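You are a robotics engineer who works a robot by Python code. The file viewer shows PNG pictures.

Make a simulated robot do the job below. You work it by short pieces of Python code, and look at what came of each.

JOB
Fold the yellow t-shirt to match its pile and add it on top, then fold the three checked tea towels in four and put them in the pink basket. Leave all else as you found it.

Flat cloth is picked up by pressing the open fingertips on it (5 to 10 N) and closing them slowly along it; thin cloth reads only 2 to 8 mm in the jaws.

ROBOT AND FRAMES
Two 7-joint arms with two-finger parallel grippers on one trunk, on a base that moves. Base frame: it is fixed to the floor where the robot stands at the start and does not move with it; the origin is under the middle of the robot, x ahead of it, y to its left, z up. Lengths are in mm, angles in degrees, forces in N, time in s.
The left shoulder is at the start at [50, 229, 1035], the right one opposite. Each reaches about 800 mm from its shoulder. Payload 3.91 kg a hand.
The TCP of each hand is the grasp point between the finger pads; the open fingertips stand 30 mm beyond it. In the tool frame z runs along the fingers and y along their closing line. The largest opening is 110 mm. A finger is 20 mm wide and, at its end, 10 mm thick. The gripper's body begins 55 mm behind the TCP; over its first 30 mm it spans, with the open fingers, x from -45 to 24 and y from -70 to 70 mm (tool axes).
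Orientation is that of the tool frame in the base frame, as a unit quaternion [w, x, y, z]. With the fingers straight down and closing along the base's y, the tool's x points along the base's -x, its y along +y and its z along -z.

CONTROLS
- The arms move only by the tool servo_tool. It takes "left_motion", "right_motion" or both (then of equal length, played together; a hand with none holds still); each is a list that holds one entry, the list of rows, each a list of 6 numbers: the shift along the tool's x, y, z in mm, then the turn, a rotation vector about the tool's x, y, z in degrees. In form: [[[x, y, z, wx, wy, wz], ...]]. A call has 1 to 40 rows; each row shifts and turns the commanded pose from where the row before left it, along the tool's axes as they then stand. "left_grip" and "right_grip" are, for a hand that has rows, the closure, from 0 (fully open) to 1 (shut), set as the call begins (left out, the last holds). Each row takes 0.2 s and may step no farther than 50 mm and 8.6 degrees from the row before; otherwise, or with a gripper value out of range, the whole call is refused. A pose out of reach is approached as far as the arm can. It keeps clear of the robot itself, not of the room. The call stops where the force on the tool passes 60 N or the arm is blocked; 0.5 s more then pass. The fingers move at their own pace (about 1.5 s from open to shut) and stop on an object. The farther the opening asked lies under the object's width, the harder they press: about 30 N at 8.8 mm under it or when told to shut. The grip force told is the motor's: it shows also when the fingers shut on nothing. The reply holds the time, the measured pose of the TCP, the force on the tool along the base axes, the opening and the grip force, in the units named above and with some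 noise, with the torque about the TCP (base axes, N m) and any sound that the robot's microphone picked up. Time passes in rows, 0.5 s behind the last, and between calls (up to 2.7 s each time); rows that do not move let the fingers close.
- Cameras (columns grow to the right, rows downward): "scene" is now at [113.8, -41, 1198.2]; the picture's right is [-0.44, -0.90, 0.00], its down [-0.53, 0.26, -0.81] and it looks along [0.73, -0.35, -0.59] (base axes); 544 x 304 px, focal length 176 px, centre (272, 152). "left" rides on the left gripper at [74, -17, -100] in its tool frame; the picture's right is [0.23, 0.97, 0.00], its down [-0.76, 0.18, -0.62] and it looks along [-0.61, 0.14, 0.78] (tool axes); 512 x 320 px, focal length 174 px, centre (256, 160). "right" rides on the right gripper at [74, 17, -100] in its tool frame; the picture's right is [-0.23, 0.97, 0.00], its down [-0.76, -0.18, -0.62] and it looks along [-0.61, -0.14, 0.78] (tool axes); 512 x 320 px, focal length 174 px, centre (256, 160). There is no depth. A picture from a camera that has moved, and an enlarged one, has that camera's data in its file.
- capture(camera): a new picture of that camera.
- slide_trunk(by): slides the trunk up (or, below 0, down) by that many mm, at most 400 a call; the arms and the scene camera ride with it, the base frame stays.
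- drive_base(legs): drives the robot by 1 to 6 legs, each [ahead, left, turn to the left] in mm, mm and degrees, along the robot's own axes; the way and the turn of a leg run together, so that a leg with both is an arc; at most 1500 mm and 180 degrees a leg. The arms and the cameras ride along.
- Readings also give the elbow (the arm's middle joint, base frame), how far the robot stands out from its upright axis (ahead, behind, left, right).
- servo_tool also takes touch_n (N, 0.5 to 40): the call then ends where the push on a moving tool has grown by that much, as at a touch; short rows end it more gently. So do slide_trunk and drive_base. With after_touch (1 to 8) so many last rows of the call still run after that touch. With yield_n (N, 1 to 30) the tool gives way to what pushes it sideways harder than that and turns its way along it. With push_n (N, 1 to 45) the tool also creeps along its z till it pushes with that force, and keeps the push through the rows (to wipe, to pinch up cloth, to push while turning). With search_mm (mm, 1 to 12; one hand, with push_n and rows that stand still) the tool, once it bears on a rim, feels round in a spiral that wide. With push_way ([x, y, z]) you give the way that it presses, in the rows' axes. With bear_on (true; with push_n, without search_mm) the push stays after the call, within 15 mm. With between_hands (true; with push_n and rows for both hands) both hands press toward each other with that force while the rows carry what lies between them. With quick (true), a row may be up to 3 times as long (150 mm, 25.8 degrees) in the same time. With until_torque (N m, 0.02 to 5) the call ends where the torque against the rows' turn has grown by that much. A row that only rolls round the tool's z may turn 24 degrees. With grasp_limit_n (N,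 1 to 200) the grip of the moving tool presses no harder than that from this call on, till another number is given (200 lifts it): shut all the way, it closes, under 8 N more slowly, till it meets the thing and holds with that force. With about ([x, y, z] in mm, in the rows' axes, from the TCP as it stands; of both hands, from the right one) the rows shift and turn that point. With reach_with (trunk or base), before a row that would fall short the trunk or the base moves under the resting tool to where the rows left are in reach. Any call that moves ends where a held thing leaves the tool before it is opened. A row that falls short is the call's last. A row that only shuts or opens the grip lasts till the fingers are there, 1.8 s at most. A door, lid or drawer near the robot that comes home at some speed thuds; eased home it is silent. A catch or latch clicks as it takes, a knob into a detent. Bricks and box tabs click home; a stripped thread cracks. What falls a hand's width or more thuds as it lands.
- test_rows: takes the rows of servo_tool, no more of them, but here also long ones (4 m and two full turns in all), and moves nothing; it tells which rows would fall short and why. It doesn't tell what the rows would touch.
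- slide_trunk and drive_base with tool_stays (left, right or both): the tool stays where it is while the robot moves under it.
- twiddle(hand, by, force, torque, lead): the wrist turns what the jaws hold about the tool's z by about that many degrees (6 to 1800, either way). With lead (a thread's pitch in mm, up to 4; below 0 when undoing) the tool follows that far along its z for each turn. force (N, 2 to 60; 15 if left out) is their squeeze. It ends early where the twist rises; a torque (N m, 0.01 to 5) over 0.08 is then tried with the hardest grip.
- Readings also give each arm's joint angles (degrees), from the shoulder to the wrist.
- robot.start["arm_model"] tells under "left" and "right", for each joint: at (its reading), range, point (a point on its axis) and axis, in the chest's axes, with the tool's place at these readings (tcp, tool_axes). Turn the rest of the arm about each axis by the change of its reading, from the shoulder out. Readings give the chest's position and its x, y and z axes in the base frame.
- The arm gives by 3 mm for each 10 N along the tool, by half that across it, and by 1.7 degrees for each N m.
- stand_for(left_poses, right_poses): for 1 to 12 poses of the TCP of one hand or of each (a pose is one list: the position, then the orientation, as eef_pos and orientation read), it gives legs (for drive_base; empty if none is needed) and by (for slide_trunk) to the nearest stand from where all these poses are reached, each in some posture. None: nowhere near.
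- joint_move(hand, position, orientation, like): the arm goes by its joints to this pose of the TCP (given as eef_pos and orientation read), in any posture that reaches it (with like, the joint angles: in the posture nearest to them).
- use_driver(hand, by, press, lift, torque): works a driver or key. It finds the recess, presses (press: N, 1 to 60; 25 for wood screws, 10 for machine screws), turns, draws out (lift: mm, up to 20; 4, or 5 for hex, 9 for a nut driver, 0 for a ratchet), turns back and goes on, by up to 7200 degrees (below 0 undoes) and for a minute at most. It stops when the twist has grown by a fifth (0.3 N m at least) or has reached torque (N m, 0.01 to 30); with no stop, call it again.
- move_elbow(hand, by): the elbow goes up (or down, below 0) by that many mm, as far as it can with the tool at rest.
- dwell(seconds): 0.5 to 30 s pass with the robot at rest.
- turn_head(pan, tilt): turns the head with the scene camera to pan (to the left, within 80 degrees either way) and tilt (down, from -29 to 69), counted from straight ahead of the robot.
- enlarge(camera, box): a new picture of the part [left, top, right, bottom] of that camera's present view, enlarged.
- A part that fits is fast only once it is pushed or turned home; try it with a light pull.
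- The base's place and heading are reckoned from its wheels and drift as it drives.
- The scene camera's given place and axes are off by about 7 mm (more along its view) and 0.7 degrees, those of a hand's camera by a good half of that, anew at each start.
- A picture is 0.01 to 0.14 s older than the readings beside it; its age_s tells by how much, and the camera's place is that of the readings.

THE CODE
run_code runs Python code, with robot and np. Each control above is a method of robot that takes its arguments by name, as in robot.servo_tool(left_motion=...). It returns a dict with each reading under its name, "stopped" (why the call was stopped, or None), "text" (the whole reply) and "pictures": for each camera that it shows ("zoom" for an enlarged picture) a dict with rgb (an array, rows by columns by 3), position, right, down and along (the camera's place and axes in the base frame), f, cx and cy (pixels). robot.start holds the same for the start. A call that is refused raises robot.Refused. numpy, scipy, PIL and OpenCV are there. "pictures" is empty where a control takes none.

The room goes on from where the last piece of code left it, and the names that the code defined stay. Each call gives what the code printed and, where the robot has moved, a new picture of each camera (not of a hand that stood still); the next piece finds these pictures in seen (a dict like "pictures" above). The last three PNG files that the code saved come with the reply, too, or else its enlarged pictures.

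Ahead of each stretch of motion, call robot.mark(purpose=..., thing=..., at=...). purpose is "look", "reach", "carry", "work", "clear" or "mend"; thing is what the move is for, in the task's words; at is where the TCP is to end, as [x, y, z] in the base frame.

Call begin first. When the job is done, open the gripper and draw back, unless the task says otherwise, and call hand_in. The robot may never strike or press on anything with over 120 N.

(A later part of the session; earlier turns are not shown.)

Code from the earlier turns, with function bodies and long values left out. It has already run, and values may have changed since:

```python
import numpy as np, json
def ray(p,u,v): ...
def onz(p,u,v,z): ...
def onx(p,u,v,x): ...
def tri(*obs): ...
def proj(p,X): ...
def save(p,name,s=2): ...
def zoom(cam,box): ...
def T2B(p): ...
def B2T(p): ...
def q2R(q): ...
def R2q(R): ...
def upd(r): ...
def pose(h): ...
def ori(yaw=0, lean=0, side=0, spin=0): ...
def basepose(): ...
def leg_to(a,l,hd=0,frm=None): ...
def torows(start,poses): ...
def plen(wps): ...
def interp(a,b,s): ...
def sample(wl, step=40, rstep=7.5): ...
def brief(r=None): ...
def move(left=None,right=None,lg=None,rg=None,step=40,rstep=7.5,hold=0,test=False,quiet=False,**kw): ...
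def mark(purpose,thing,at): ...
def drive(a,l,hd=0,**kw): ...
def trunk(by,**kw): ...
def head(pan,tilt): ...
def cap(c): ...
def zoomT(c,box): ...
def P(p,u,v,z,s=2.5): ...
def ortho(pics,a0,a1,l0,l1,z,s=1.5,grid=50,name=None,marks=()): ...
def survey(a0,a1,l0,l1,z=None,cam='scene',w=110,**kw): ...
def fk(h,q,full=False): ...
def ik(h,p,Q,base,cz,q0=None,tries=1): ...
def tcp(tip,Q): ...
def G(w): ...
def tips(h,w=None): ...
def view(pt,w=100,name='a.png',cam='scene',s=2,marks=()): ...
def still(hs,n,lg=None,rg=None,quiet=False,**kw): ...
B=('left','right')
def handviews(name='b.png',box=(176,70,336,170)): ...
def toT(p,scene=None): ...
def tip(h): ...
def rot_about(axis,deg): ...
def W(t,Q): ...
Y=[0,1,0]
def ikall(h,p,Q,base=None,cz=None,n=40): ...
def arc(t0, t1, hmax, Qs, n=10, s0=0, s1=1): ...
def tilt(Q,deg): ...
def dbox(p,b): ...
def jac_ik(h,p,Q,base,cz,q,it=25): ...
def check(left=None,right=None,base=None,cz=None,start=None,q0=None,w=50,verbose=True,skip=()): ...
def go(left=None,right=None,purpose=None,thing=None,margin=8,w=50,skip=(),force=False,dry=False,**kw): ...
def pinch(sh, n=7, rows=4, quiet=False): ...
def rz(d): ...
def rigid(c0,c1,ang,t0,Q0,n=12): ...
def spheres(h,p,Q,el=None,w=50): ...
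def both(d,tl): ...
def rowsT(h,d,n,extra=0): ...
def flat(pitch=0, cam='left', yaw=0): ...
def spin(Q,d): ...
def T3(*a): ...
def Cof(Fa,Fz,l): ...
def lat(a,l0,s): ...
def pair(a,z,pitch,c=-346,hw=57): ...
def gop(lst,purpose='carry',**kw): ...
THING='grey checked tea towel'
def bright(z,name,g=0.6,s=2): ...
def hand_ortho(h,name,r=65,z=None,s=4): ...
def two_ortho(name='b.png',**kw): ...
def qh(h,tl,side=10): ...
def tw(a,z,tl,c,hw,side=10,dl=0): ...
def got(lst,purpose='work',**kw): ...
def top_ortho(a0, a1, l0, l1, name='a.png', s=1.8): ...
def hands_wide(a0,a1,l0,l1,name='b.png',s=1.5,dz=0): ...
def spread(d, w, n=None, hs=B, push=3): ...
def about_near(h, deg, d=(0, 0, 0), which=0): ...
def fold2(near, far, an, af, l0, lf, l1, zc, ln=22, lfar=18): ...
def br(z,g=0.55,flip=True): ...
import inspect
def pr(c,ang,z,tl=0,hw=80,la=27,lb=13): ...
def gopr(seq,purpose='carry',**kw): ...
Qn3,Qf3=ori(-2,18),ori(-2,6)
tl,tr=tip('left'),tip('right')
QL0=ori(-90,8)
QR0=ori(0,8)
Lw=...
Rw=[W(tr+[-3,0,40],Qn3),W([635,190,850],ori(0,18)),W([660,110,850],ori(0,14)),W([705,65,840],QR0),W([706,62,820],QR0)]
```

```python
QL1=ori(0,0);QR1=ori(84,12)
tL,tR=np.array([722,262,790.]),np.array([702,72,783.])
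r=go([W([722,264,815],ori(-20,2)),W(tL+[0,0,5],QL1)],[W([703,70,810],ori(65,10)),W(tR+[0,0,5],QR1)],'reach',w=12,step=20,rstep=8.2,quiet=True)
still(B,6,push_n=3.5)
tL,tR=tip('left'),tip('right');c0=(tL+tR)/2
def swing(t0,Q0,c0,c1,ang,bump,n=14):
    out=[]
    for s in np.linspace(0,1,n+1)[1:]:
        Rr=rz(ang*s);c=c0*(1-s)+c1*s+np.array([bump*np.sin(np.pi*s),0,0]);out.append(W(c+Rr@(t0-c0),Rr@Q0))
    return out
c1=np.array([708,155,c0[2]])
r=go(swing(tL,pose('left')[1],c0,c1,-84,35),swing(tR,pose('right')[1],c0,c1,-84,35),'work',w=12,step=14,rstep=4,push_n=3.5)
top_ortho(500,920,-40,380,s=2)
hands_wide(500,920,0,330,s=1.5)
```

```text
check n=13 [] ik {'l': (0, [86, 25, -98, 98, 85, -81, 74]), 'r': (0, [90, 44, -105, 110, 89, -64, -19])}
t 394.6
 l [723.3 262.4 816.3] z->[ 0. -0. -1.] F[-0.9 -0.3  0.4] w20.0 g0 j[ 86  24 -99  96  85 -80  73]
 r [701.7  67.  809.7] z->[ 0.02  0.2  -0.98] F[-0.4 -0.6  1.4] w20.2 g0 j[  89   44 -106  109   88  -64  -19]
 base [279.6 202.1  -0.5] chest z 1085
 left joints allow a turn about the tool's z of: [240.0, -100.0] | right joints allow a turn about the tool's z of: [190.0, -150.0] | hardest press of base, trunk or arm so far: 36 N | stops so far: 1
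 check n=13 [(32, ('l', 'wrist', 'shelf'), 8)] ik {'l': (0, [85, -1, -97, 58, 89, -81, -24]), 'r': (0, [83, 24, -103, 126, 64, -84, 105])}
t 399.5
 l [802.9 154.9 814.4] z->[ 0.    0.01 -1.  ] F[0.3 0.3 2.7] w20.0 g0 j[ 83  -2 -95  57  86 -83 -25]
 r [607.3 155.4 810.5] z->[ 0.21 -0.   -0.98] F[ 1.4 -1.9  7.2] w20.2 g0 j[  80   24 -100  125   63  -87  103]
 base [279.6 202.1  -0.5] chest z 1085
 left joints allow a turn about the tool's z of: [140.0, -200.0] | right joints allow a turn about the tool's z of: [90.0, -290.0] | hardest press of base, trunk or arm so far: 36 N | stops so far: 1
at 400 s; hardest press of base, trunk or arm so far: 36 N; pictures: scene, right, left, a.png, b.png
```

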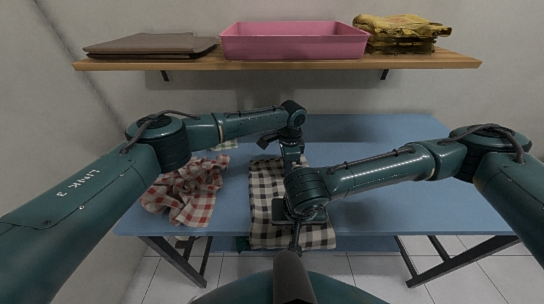

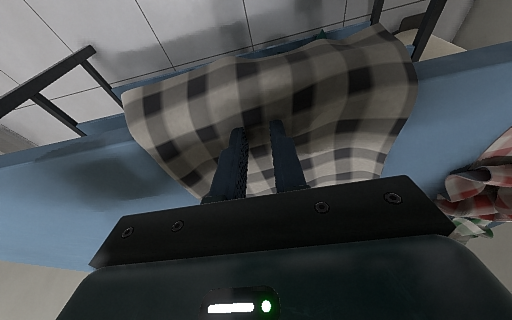

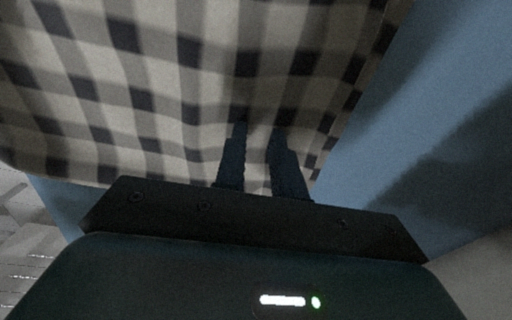

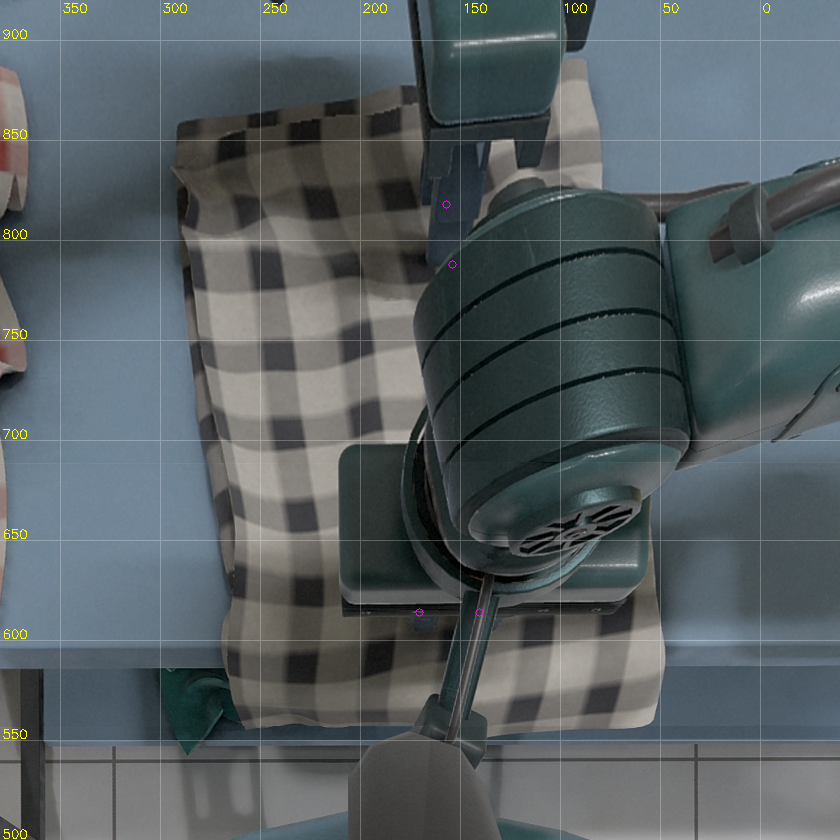

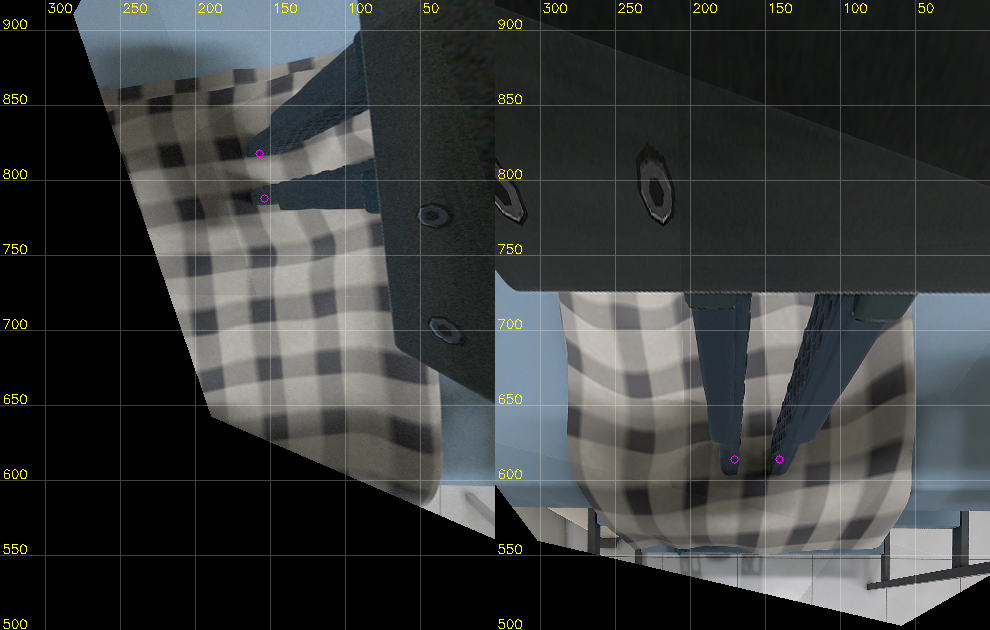

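```python
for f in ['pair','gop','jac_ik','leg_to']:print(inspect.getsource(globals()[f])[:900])
def cl(a,z,pitch,c,hw,yw=13,dz=3,da=2):
    # two hands clamping an edge along l; pitch>0 fingers down; hands turned inward by yw within the cloth's plane
    out=[]
    for s,cam in((1,'left'),(-1,'right')):
        Q=rot_about(Y,pitch)@flat(0,cam,-s*yw);out.append(W([a+s*da,c+s*hw,z+s*dz],Q))
    return out
for ba in(60,100,140):
  for cz in(1083,1000):
    for p in(-20,0):
        e=cl(585,765,p,160,88);e0=cl(530,745,p,160,88)
        print(ba,cz,p,end=' ')
        q0={h:ik(h,*e0[i],base=(ba,160,0),cz=cz) for i,h in enumerate(B)} if False else None
        path=[cl(640,900,80,160,120),cl(540,860,40,160,110),e0,e]
        check([x[0] for x in path[1:]],[x[1] for x in path[1:]],start={'left':path[0][0],'right':path[0][1]},base=(ba,160,0),cz=cz,w=30,q0={'left':[88,44,-102,110,81,-69,-10],'right':[92,46,-106,110,84,-64,-19]})
```

```text
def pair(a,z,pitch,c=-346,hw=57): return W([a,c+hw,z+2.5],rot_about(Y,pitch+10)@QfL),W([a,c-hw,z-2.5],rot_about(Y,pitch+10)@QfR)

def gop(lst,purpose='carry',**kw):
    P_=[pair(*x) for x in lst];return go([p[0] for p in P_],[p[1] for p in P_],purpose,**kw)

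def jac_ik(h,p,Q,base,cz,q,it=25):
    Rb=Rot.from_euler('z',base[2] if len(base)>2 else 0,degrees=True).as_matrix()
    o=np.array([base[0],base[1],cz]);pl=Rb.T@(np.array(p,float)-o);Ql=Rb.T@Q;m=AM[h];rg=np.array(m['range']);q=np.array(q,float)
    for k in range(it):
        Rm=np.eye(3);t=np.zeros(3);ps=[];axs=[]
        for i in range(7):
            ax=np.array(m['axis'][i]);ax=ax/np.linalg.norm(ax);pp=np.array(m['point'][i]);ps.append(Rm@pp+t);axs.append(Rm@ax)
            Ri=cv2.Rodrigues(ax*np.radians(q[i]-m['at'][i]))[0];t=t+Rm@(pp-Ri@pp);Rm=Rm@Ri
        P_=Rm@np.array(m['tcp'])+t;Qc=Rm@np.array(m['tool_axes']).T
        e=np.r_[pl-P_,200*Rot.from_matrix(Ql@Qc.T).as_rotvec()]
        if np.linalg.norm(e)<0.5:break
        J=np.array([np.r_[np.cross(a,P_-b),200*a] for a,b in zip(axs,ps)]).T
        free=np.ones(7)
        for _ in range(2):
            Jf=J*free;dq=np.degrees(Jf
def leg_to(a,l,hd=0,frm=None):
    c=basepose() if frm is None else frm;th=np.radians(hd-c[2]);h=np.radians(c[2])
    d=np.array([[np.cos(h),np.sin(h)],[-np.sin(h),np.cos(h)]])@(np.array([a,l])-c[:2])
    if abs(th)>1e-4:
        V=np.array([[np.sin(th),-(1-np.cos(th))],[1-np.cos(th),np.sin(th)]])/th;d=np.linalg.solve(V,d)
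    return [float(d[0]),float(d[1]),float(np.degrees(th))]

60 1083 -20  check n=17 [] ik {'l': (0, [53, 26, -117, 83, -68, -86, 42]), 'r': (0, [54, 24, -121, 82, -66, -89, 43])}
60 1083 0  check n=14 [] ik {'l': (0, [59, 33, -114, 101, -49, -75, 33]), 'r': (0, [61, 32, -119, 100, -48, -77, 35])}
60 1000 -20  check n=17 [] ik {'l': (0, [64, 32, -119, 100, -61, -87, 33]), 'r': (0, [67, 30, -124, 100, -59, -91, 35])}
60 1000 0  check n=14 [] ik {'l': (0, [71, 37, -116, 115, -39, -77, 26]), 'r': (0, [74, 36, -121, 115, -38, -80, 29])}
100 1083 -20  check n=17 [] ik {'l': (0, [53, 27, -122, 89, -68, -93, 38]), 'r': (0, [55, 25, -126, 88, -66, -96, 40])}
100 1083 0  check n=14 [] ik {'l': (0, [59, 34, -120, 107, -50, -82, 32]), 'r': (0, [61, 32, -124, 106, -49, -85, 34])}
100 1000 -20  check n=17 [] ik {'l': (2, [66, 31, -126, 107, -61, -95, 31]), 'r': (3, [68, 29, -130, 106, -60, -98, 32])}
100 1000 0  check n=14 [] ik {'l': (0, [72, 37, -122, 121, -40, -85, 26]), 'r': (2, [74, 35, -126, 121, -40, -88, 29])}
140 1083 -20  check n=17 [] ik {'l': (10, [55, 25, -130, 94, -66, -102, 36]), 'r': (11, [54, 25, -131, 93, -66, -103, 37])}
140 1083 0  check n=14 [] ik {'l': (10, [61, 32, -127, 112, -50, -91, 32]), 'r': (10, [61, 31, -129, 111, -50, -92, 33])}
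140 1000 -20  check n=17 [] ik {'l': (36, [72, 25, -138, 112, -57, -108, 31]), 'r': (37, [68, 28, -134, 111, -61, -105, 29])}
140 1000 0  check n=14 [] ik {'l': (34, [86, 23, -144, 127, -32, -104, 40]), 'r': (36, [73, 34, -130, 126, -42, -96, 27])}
at 400 s; hardest press of base, trunk or arm so far: 36 N; pictures: none, as the robot has not moved
```

```python
tl,tr=tip('left'),tip('right');Ql=pose('left')[1];Qr=pose('right')[1]
e=cl(745,890,75,202,120)
Lw=[W(tl+[0,0,40],Ql),W([795,250,860],ori(-87,5)),e[0]]
Rw=[W(tr+[0,0,40],Qr),W([640,90,865],ori(40,12)),e[1]]
r=go(Lw,Rw,'reach',w=28,lg=G(56),rg=G(56),quiet=True)
mark('reach',THING,[585,160,760])
drive(80,160)
path=[cl(535,830,35,160,105),cl(530,760,-5,160,92),cl(540,742,-20,159,89)]
r=go([x[0] for x in path],[x[1] for x in path],'reach',w=28)
handviews(box=(156,40,356,165))
view([570,160,765],w=130)
```

```text
check n=15 [(20, ('l', 'wrist', 'basket'), 6), (24, ('l', 'wrist', 'shelf'), 3)] ik {'l': (0, [89, 47, -86, 114, 82, -75, -23]), 'r': (0, [93, 46, -92, 114, 83, -72, -22])}
t 405.3
 l [538.6 287.8 920.1] z->[ 0.25 -0.23 -0.94] F[-0.1 -0.4  0.8] w55.9 g0 j[ 90  46 -87 113  83 -75 -24]
 r [536.   33.  911.6] z->[ 0.25  0.23 -0.94] F[-0.4  0.1 -0.2] w56.2 g0 j[ 93  46 -92 114  83 -71 -22]
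 base [ 75.5 155.3   0.2] chest z 1082
 hardest press of base, trunk or arm so far: 36 N | stops so far: 1
 check n=14 [] ik {'l': (0, [43, 29, -112, 86, -78, -88, 38]), 'r': (0, [46, 26, -118, 85, -73, -93, 38])}
t 409.0
 l [514.8 255.1 734.5] z->[ 0.92 -0.22  0.33] F[ 1.7 -1.   1.7] w55.9 g0 j[  42   29 -112   86  -78  -88   38]
 r [509.2  63.3 728.8] z->[0.92 0.23 0.33] F[-0.7 -0.4 -0.5] w56.2 g0 j[  45   27 -118   86  -74  -93   38]
 base [ 78.4 157.9   0.3] chest z 1083
 left joints allow a turn about the tool's z of: [220.0, -130.0] | right joints allow a turn about the tool's z of: [130.0, -220.0] | hardest press of base, trunk or arm so far: 36 N | stops so far: 1
at 409 s; hardest press of base, trunk or arm so far: 36 N; pictures: scene, right, left, b.png, a.png
```

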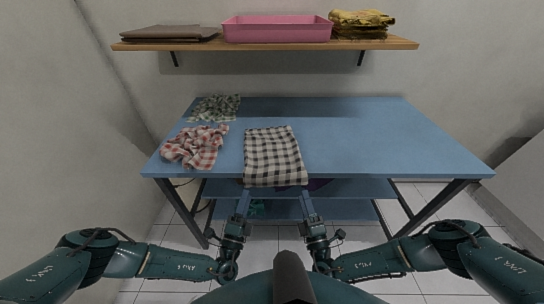

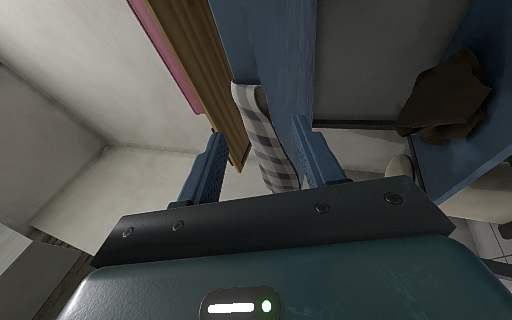

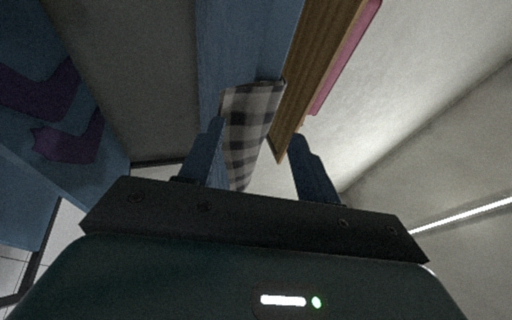

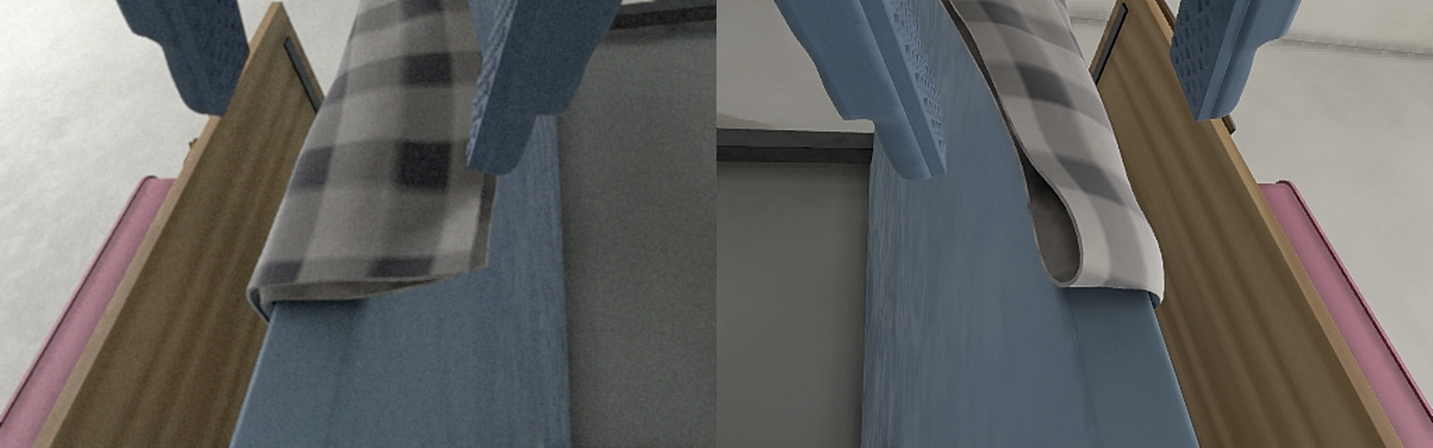

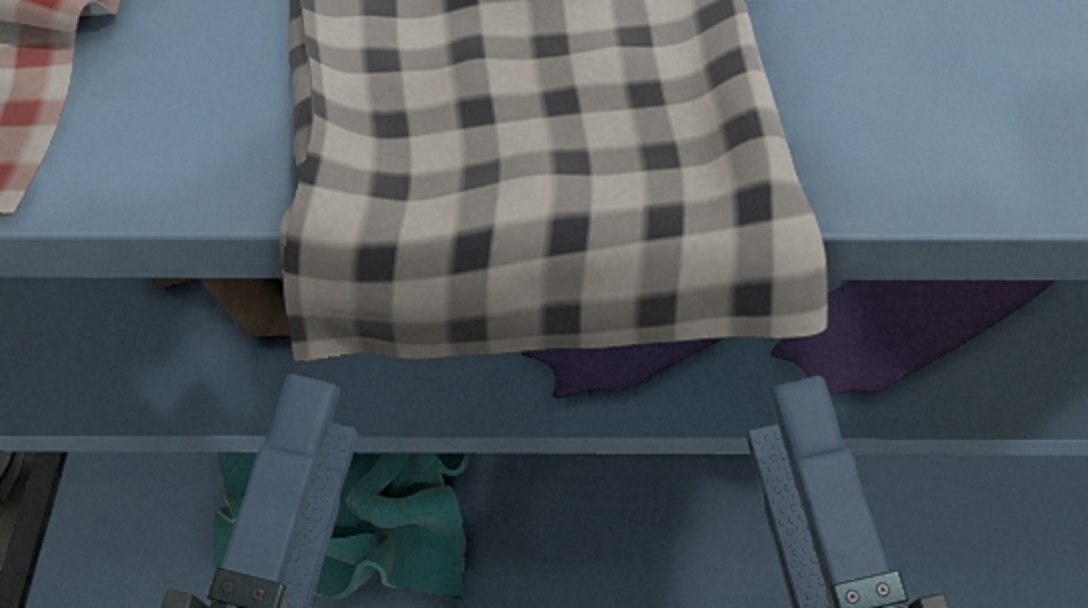

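```python
z=view([570,160,765],w=130,name='_x.png');import os;os.remove('_x.png')
L_,R_=cap('left'),cap('right')
def hv(x,y,box=(156,40,356,165)): return box[0]+(512-x/1.4)*(box[2]-box[0])/512, box[1]+(320-y/1.4)*(box[3]-box[1])/320
print('left corner',tri((z,296/2,359/2),(L_,*hv(488,265))))
print('right corner',tri((z,825/2,333/2),(R_,*hv(1065-717,287))))
print('edge scene',onz(z,200/2,237/2,779),onz(z,900/2,240/2,779))
print('edge L',onz(L_,*hv(270,322),785),onz(L_,*hv(232,445),785),'edge R',onz(R_,*hv(1156-717,308),779),onz(R_,*hv(1197-717,445),779))
print('under L',onz(L_,*hv(347,310),756),onz(L_,*hv(325,445),756),'under R',onz(R_,*hv(1070-717,295),750),onz(R_,*hv(1093-717,445),750))
print(tips('left'),tips('right'))
```

```text
left corner (array([577.9614172 , 266.32074149, 719.50683283]), [1.3077763084471672, 1.3077763084470426])
right corner (array([574.81129697,  46.09708842, 743.79350517]), [1.5991093533618166, 1.5991093533616716])
edge scene [595.6038065  302.63861489 779.        ] [596.15091914  15.74921064 779.        ]
edge L [602.27075861 270.0735049  785.        ] [603.83329461 300.66461527 785.        ] edge R [596.74542552  52.29667667 779.        ] [599.10949683  17.71633362 779.        ]
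under L [587.99318558 272.66013006 756.        ] [593.66125795 300.9666908  756.        ] under R [588.61287328  53.32206899 750.        ] [595.20094471  19.87709971 750.        ]
[array([553.52098654, 248.43522366, 713.52774265]), array([530.98066262, 248.312248  , 775.45292875])] [array([525.50438602,  70.00556535, 769.85691303]), array([547.94173446,  70.10213202, 707.57532611])]
at 409 s; hardest press of base, trunk or arm so far: 36 N; pictures: 1196_zoom.png
```

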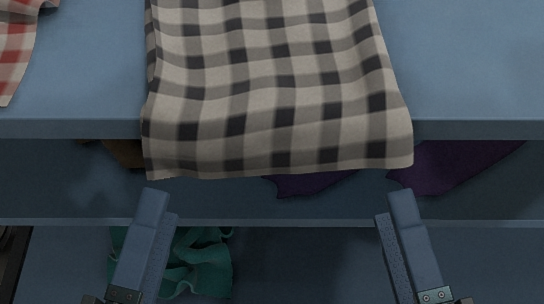

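```python
def lowpad(h,a,z,l,pitch=-8,w=56,yw=13):
    s=1 if h=='left' else -1;Q=rot_about(Y,pitch)@flat(0,h,-s*yw);n=rot_about(Y,pitch)@np.array([0,0,1.])
    return W(np.array([a,l,z])+n*w/2,Q)
Lp=[(560,706),(610,712),(613,734),(600,737),(588,744)];Rp=[(560,716),(607,726),(608,748),(599,749),(588,752)]
r=go([lowpad('left',a,z,244) for a,z in Lp],[lowpad('right',a,z,68) for a,z in Rp],'reach',w=28,step=13)
handviews(box=(176,60,336,160))
```

```text
check n=6 [] ik {'l': (0, [49, 34, -108, 98, -63, -77, 31]), 'r': (0, [54, 34, -114, 100, -60, -80, 32])}
t 412.1
 l [555.1 249.9 767.3] z->[ 0.96 -0.23  0.13] F[ 1.4 -0.5  1.6] w56.0 g0 j[  50   34 -109   98  -62  -77   32]
 r [557.8  60.7 773.3] z->[0.97 0.22 0.13] F[ 5.3  0.4 -7.3] w57.3 g4 j[  55   34 -114  100  -59  -80   32]
 base [ 78.4 157.9   0.3] chest z 1082
 left joints allow a turn about the tool's z of: [220.0, -150.0] | right joints allow a turn about the tool's z of: [150.0, -220.0] | hardest press of base, trunk or arm so far: 36 N | stops so far: 1
at 412 s; hardest press of base, trunk or arm so far: 36 N; pictures: scene, right, left, b.png
```

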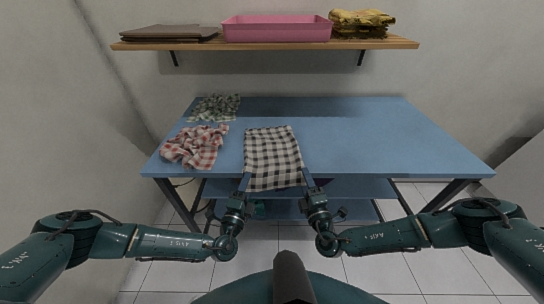

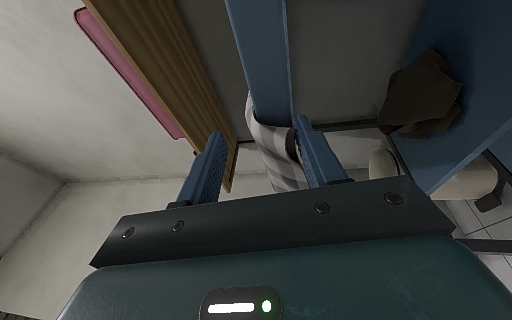

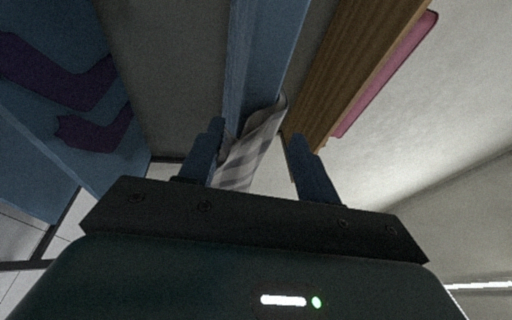

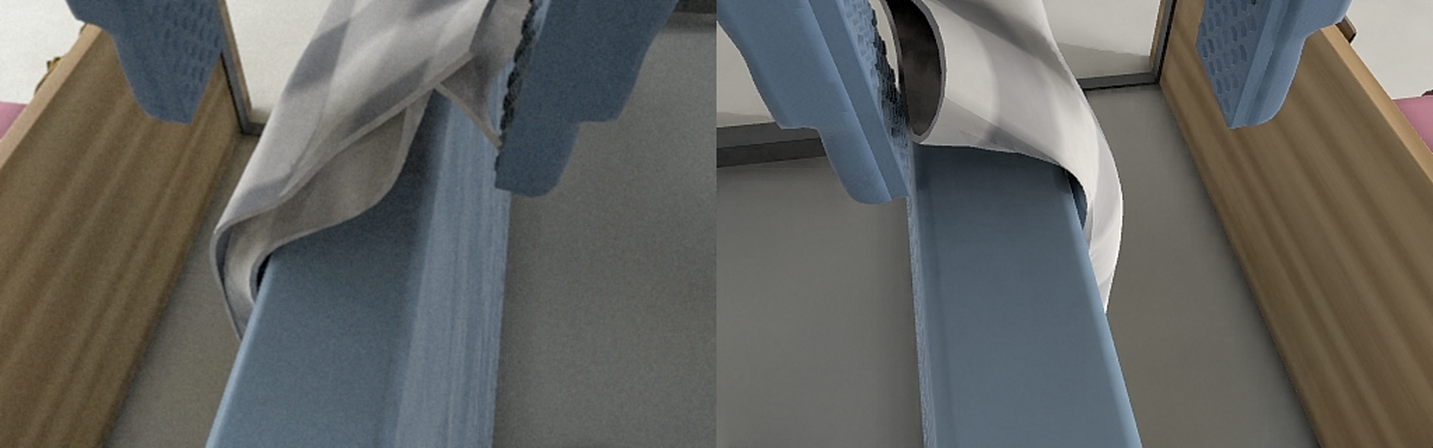

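```python
Lp=[(582,747),(576,758),(574,777)];Rp=[(579,749),(573,757),(573,773)]
r=go([lowpad('left',a,z,245) for a,z in Lp],[lowpad('right',a,z,67) for a,z in Rp],'reach',w=28,step=9)
handviews(box=(176,80,336,180))
view([570,160,775],w=110)
```

```text
check n=2 [] ik {'l': (0, [52, 37, -108, 107, -61, -78, 26]), 'r': (0, [56, 36, -114, 107, -59, -82, 29])}
t 414.4
 l [541.4 252.5 801.2] z->[ 0.97 -0.22  0.13] F[ 1.4 -0.4  1.4] w56.0 g0 j[  51   37 -107  107  -61  -78   26]
 r [537.3  60.6 798.5] z->[0.96 0.23 0.14] F[-0.5 -0.3 -0.5] w56.2 g0 j[  56   36 -114  107  -59  -82   29]
 base [ 78.4 157.9   0.3] chest z 1083
 left joints allow a turn about the tool's z of: [220.0, -150.0] | right joints allow a turn about the tool's z of: [150.0, -220.0] | hardest press of base, trunk or arm so far: 36 N | stops so far: 1
at 414 s; hardest press of base, trunk or arm so far: 36 N; pictures: scene, right, left, b.png, a.png
```

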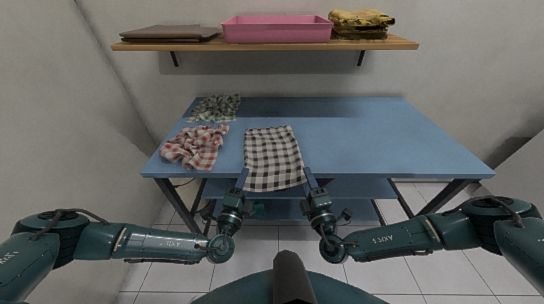

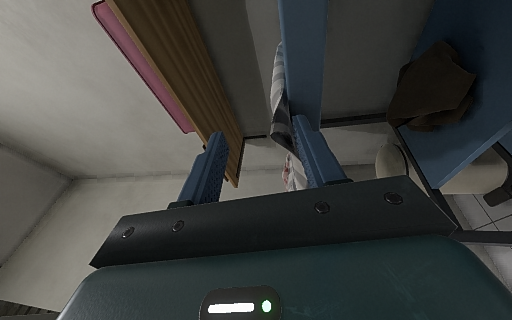

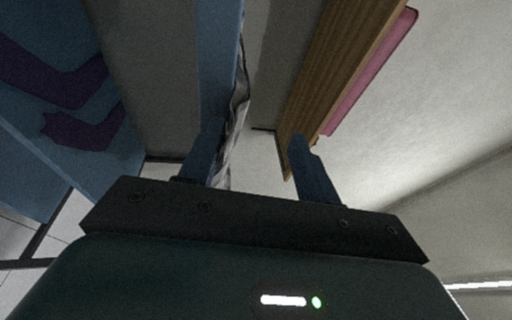

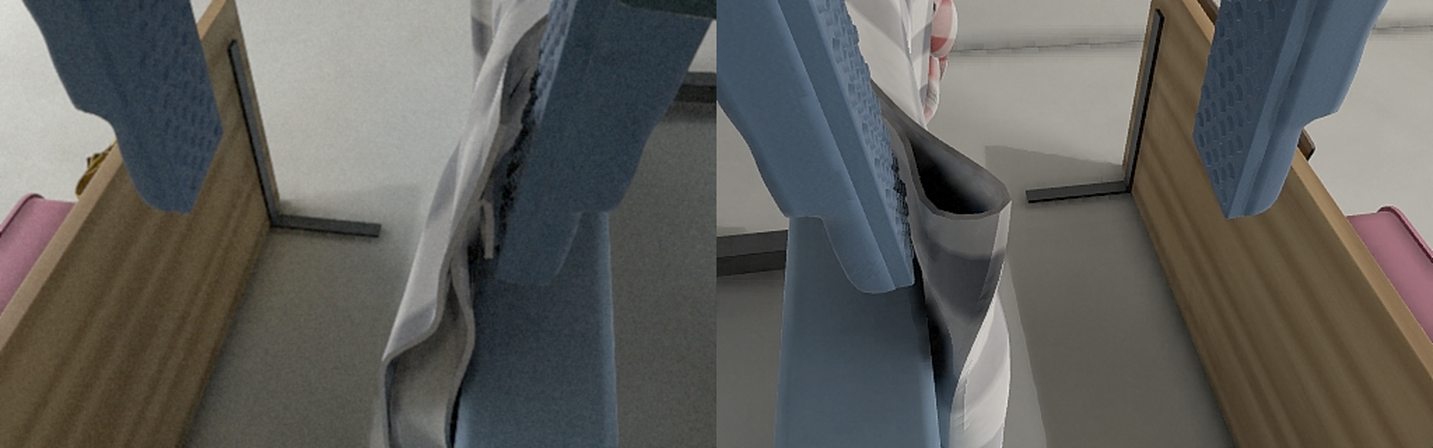

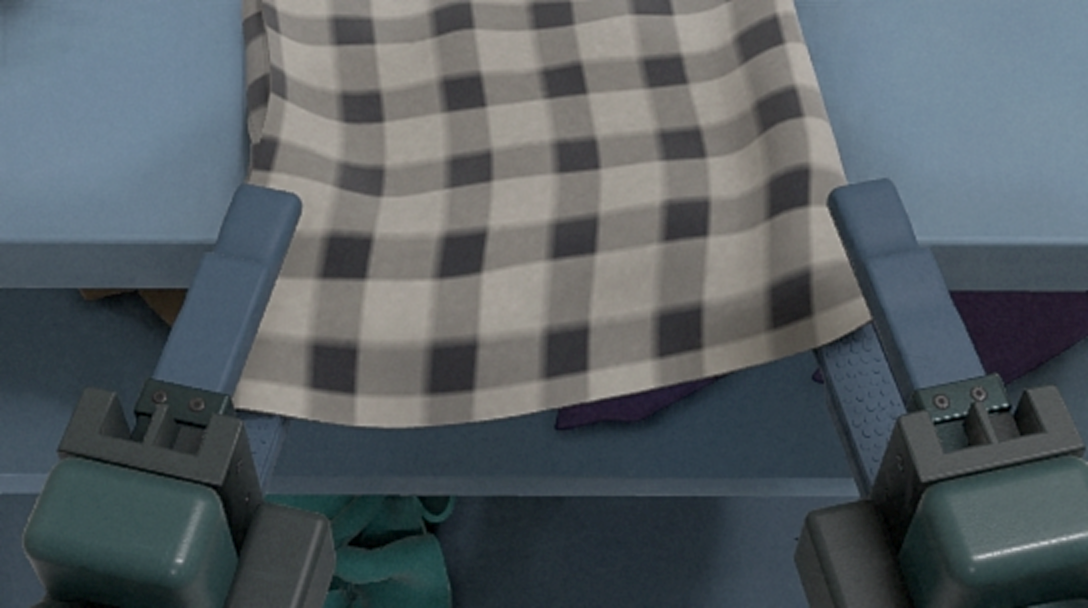

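```python
z=view([570,160,775],w=110,name='a.png')
print('cloth end L',onz(z,262/2,413/2,776),'R',onz(z,845/2,336/2,774))
tl,tr=tip('left'),tip('right');Ql=pose('left')[1];Qr=pose('right')[1]
r=go(None,[W(tr+[8,1,0],Qr)],'reach',w=28,step=9,quiet=True)
tr=tip('right')
r=go([W(tl+[2,0,-15],Ql)],[W(tr+[2,0,-15],Qr)],'reach',w=20,step=4,lg=1,rg=1,hold=3)
print(tip('left'),tip('right'))
handviews(box=(176,80,336,180))
z=view([570,160,785],w=110)
```

```text
cloth end L [525.96500628 251.06590522 776.        ] R [559.82448513  61.02778114 774.        ]
 check n=1 [] ik {'r': (0, [56, 36, -114, 106, -59, -82, 30])}
 check n=1 [] ik {'l': (0, [50, 36, -108, 104, -62, -78, 28]), 'r': (0, [55, 35, -114, 103, -60, -82, 32])}
t 416.6
 l [543.7 253.  785.6] z->[ 0.97 -0.22  0.13] F[ 1.3 -0.6  1.8] w3.4 g30 j[  50   36 -108  104  -62  -78   28]
 r [547.5  61.9 783.7] z->[0.96 0.23 0.14] F[-0.4 -0.2 -0.4] w2.7 g30 j[  55   34 -114  102  -60  -81   32]
 base [ 78.4 157.9   0.3] chest z 1083
 left joints allow a turn about the tool's z of: [220.0, -150.0] | right joints allow a turn about the tool's z of: [150.0, -220.0] | hardest press of base, trunk or arm so far: 36 N | stops so far: 1
[572.67682649 246.44370918 789.61513622] [576.37110828  68.76535531 787.98827985]
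at 417 s; hardest press of base, trunk or arm so far: 36 N; pictures: scene, right, left, b.png, a.png
```

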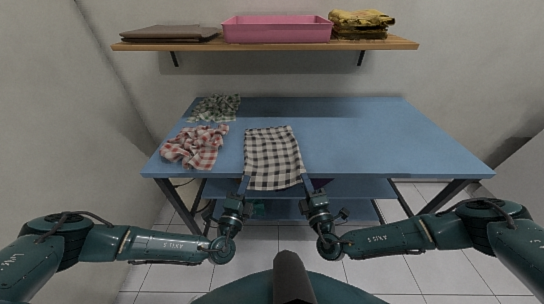

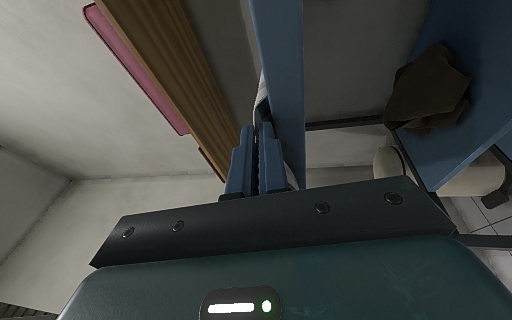

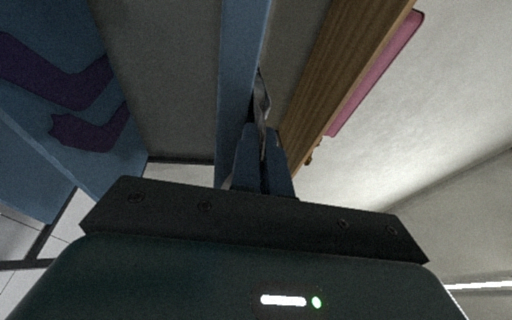

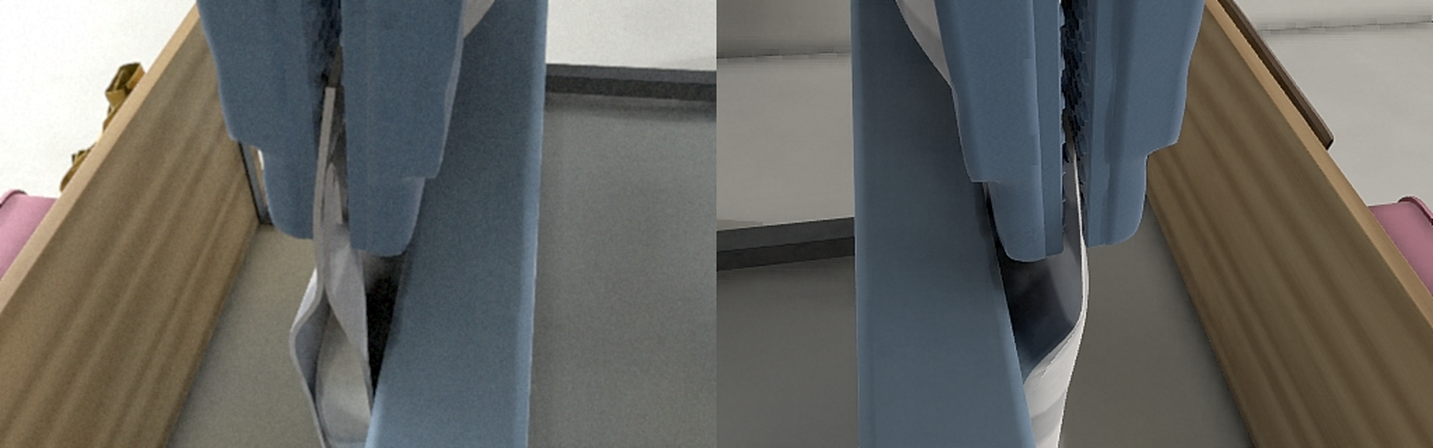

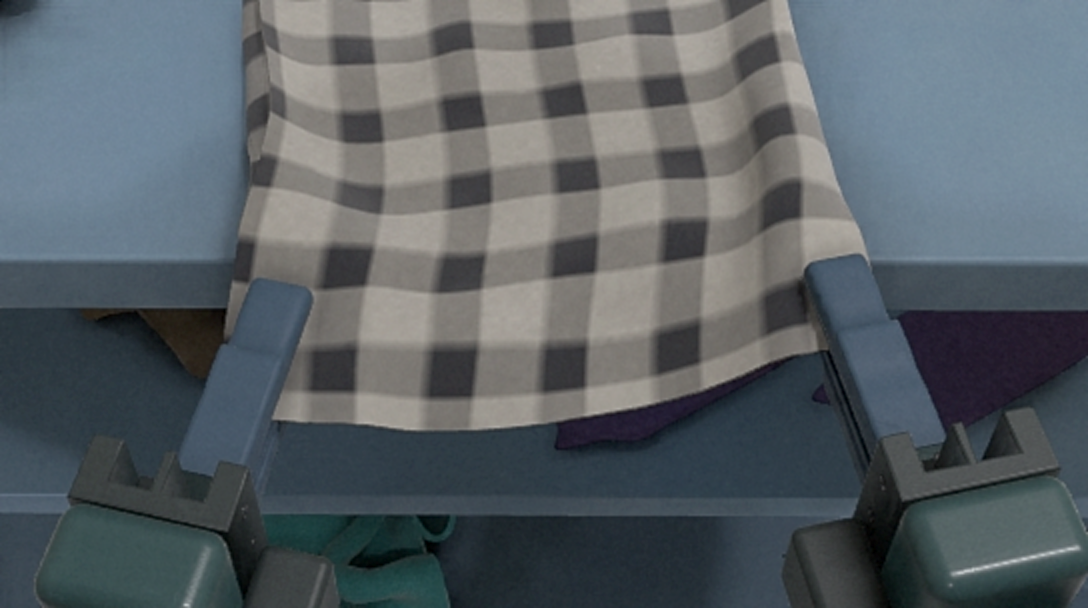

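```python
DS=[12.]
def c2(a,z,pitch,phi,c,hw=88,yw=13):
    # tips' middle at (a,c,z); the left tip is DS farther along the cloth (direction phi below the horizontal), the right one DS less
    d=np.array([np.cos(np.radians(phi)),0,-np.sin(np.radians(phi))])*DS[0];out=[]
    for s,cam in((1,'left'),(-1,'right')):
        Q=rot_about(Y,pitch)@flat(0,cam,-s*yw);out.append(W(np.array([a,c+s*hw,z+s*2.5])+s*d,Q))
    return out
def goc(lst,purpose='carry',**kw):
    P_=[c2(*x) for x in lst];return go([p[0] for p in P_],[p[1] for p in P_],purpose,**{'w':4,**kw})
r=goc([(578,815,5,20,157),(600,900,25,55,156),(630,1020,35,80,155),(620,1130,30,90,153),(600,1280,22,90,152)],step=35)
view([600,150,1150],w=330)
```

```text
check n=22 [] ik {'l': (0, [117, 35, -69, 107, 64, -83, -26]), 'r': (0, [123, 38, -74, 105, 69, -80, -28])}
t 420.4
 l [ 571.2  246.8 1282.3] z->[ 0.9  -0.23 -0.36] F[ 0.4 -0.4  1. ] w3.2 g30 j[118  36 -70 107  64 -82 -26]
 r [ 573.5   58.7 1300.8] z->[ 0.9   0.22 -0.37] F[-0.5 -0.3 -0.7] w2.7 g30 j[124  37 -74 104  69 -80 -28]
 base [ 78.5 157.9   0.3] chest z 1082
 left joints allow a turn about the tool's z of: [150.0, -230.0] | right joints allow a turn about the tool's z of: [230.0, -150.0] | hardest press of base, trunk or arm so far: 36 N | stops so far: 1
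at 420 s; hardest press of base, trunk or arm so far: 36 N; pictures: scene, right, left, a.png
```

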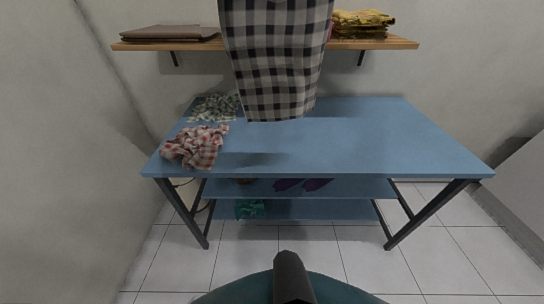

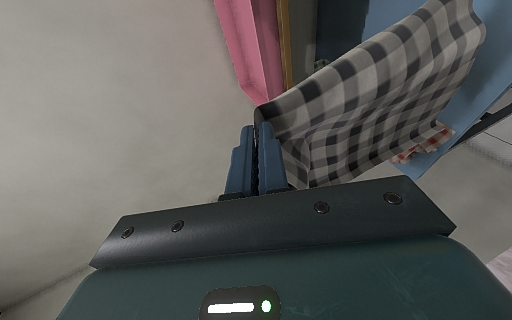

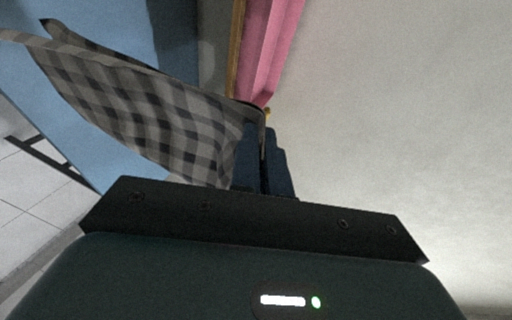

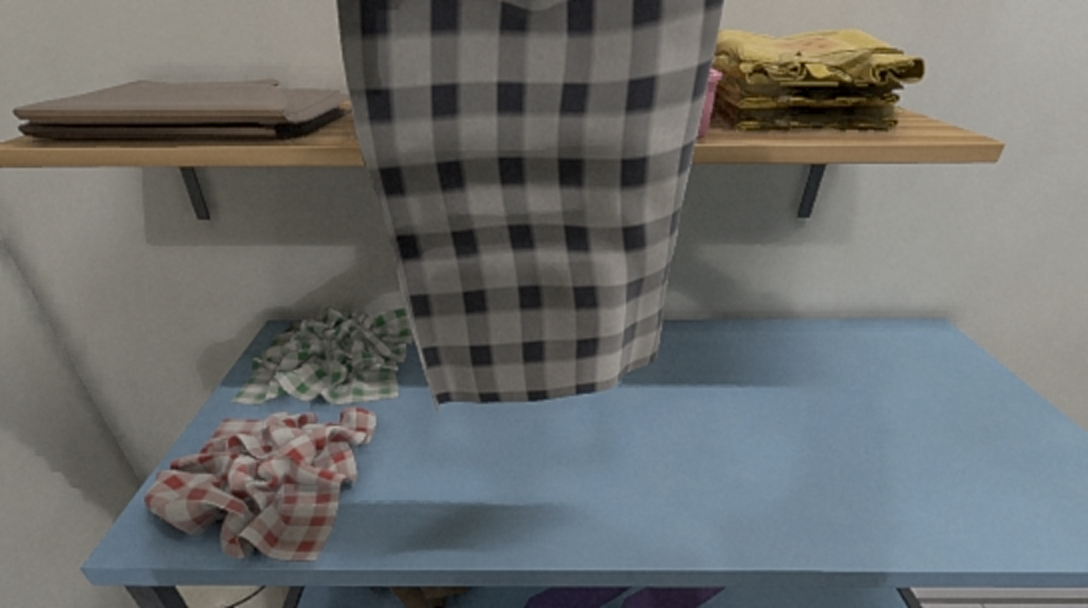

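```python
S_,L_,R_=cap('scene'),cap('left'),cap('right')
print(tri((S_,315,107),(R_,470,0)),tri((S_,247,122),(L_,0,30)),tri((S_,247,122),(R_,447,120)))
mark('carry',THING,[905,152,1480])
trunk(200);head(0,30)
print(tip('left'),tip('right'))
```

```text
(array([ 626.58143823,   53.853447  , 1011.75438072]), [1.3042195905952012, 1.3042195905951415]) (array([580.12235749, 229.97080785, 993.81240453]), [1.2411326273818468, 1.2411326273819694]) (array([588.71626115, 224.98963268, 979.05168435]), [10.903286136288417, 10.903286136288639])
t 425.2
 l [ 571.3  246.4 1480.6] z->[ 0.9  -0.23 -0.36] F[ 0.6 -0.2  1.2] w3.2 g30 j[119  36 -71 107  65 -81 -26]
 r [ 574.7   58.7 1499.7] z->[ 0.9   0.22 -0.37] F[-0.6 -0.1 -0.5] w2.7 g30 j[124  37 -74 104  69 -79 -28]
 base [ 78.5 157.9   0.3] chest z 1282
 hardest press of base, trunk or arm so far: 36 N | stops so far: 1
[ 598.132677    239.44158213 1470.56124712] [ 601.29200593   65.79616536 1489.33245572]
at 426 s; hardest press of base, trunk or arm so far: 36 N; pictures: scene, right, left
```

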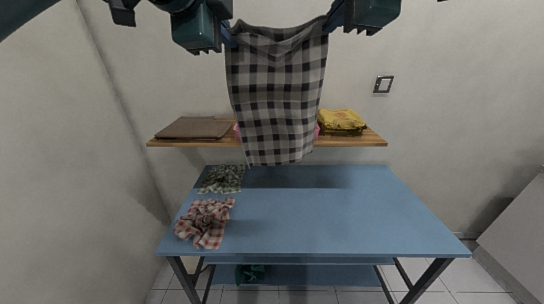

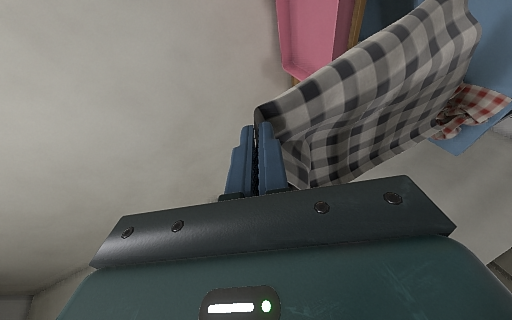

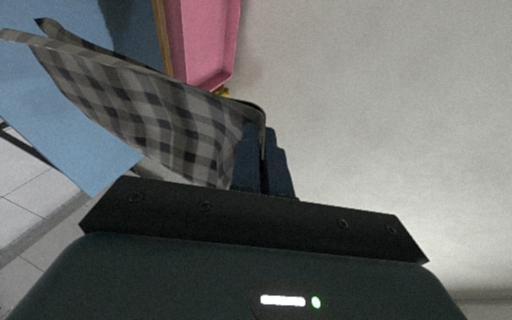

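```python
drive(385,152)
print(tip('left'),tip('right'))
z=zoomT('left',[0,0,320,200]);save(np.asarray(z['rgb']).astype(np.uint8),'a.png',2)
z=zoomT('right',[192,0,512,200]);save(np.asarray(z['rgb']).astype(np.uint8),'b.png',2)
view([1000,150,1150],w=220,name='c.png')
```

```text
t 428.8
 l [ 880.3  235.  1481.5] z->[ 0.9  -0.24 -0.36] F[ 0.4 -0.3  1.2] w3.2 g30 j[119  36 -71 107  65 -81 -26]
 r [ 881.6   46.8 1500.5] z->[ 0.9   0.22 -0.37] F[-0.1 -0.1 -0.5] w2.7 g30 j[124  37 -74 104  69 -80 -28]
 base [387.9 147.8  -0.4] chest z 1282
 hardest press of base, trunk or arm so far: 36 N | stops so far: 1
[ 907.37253035  227.7942249  1470.69863957] [ 908.68528944   53.32195593 1489.38845171]
at 430 s; hardest press of base, trunk or arm so far: 36 N; pictures: scene, right, left, a.png, b.png, c.png
```

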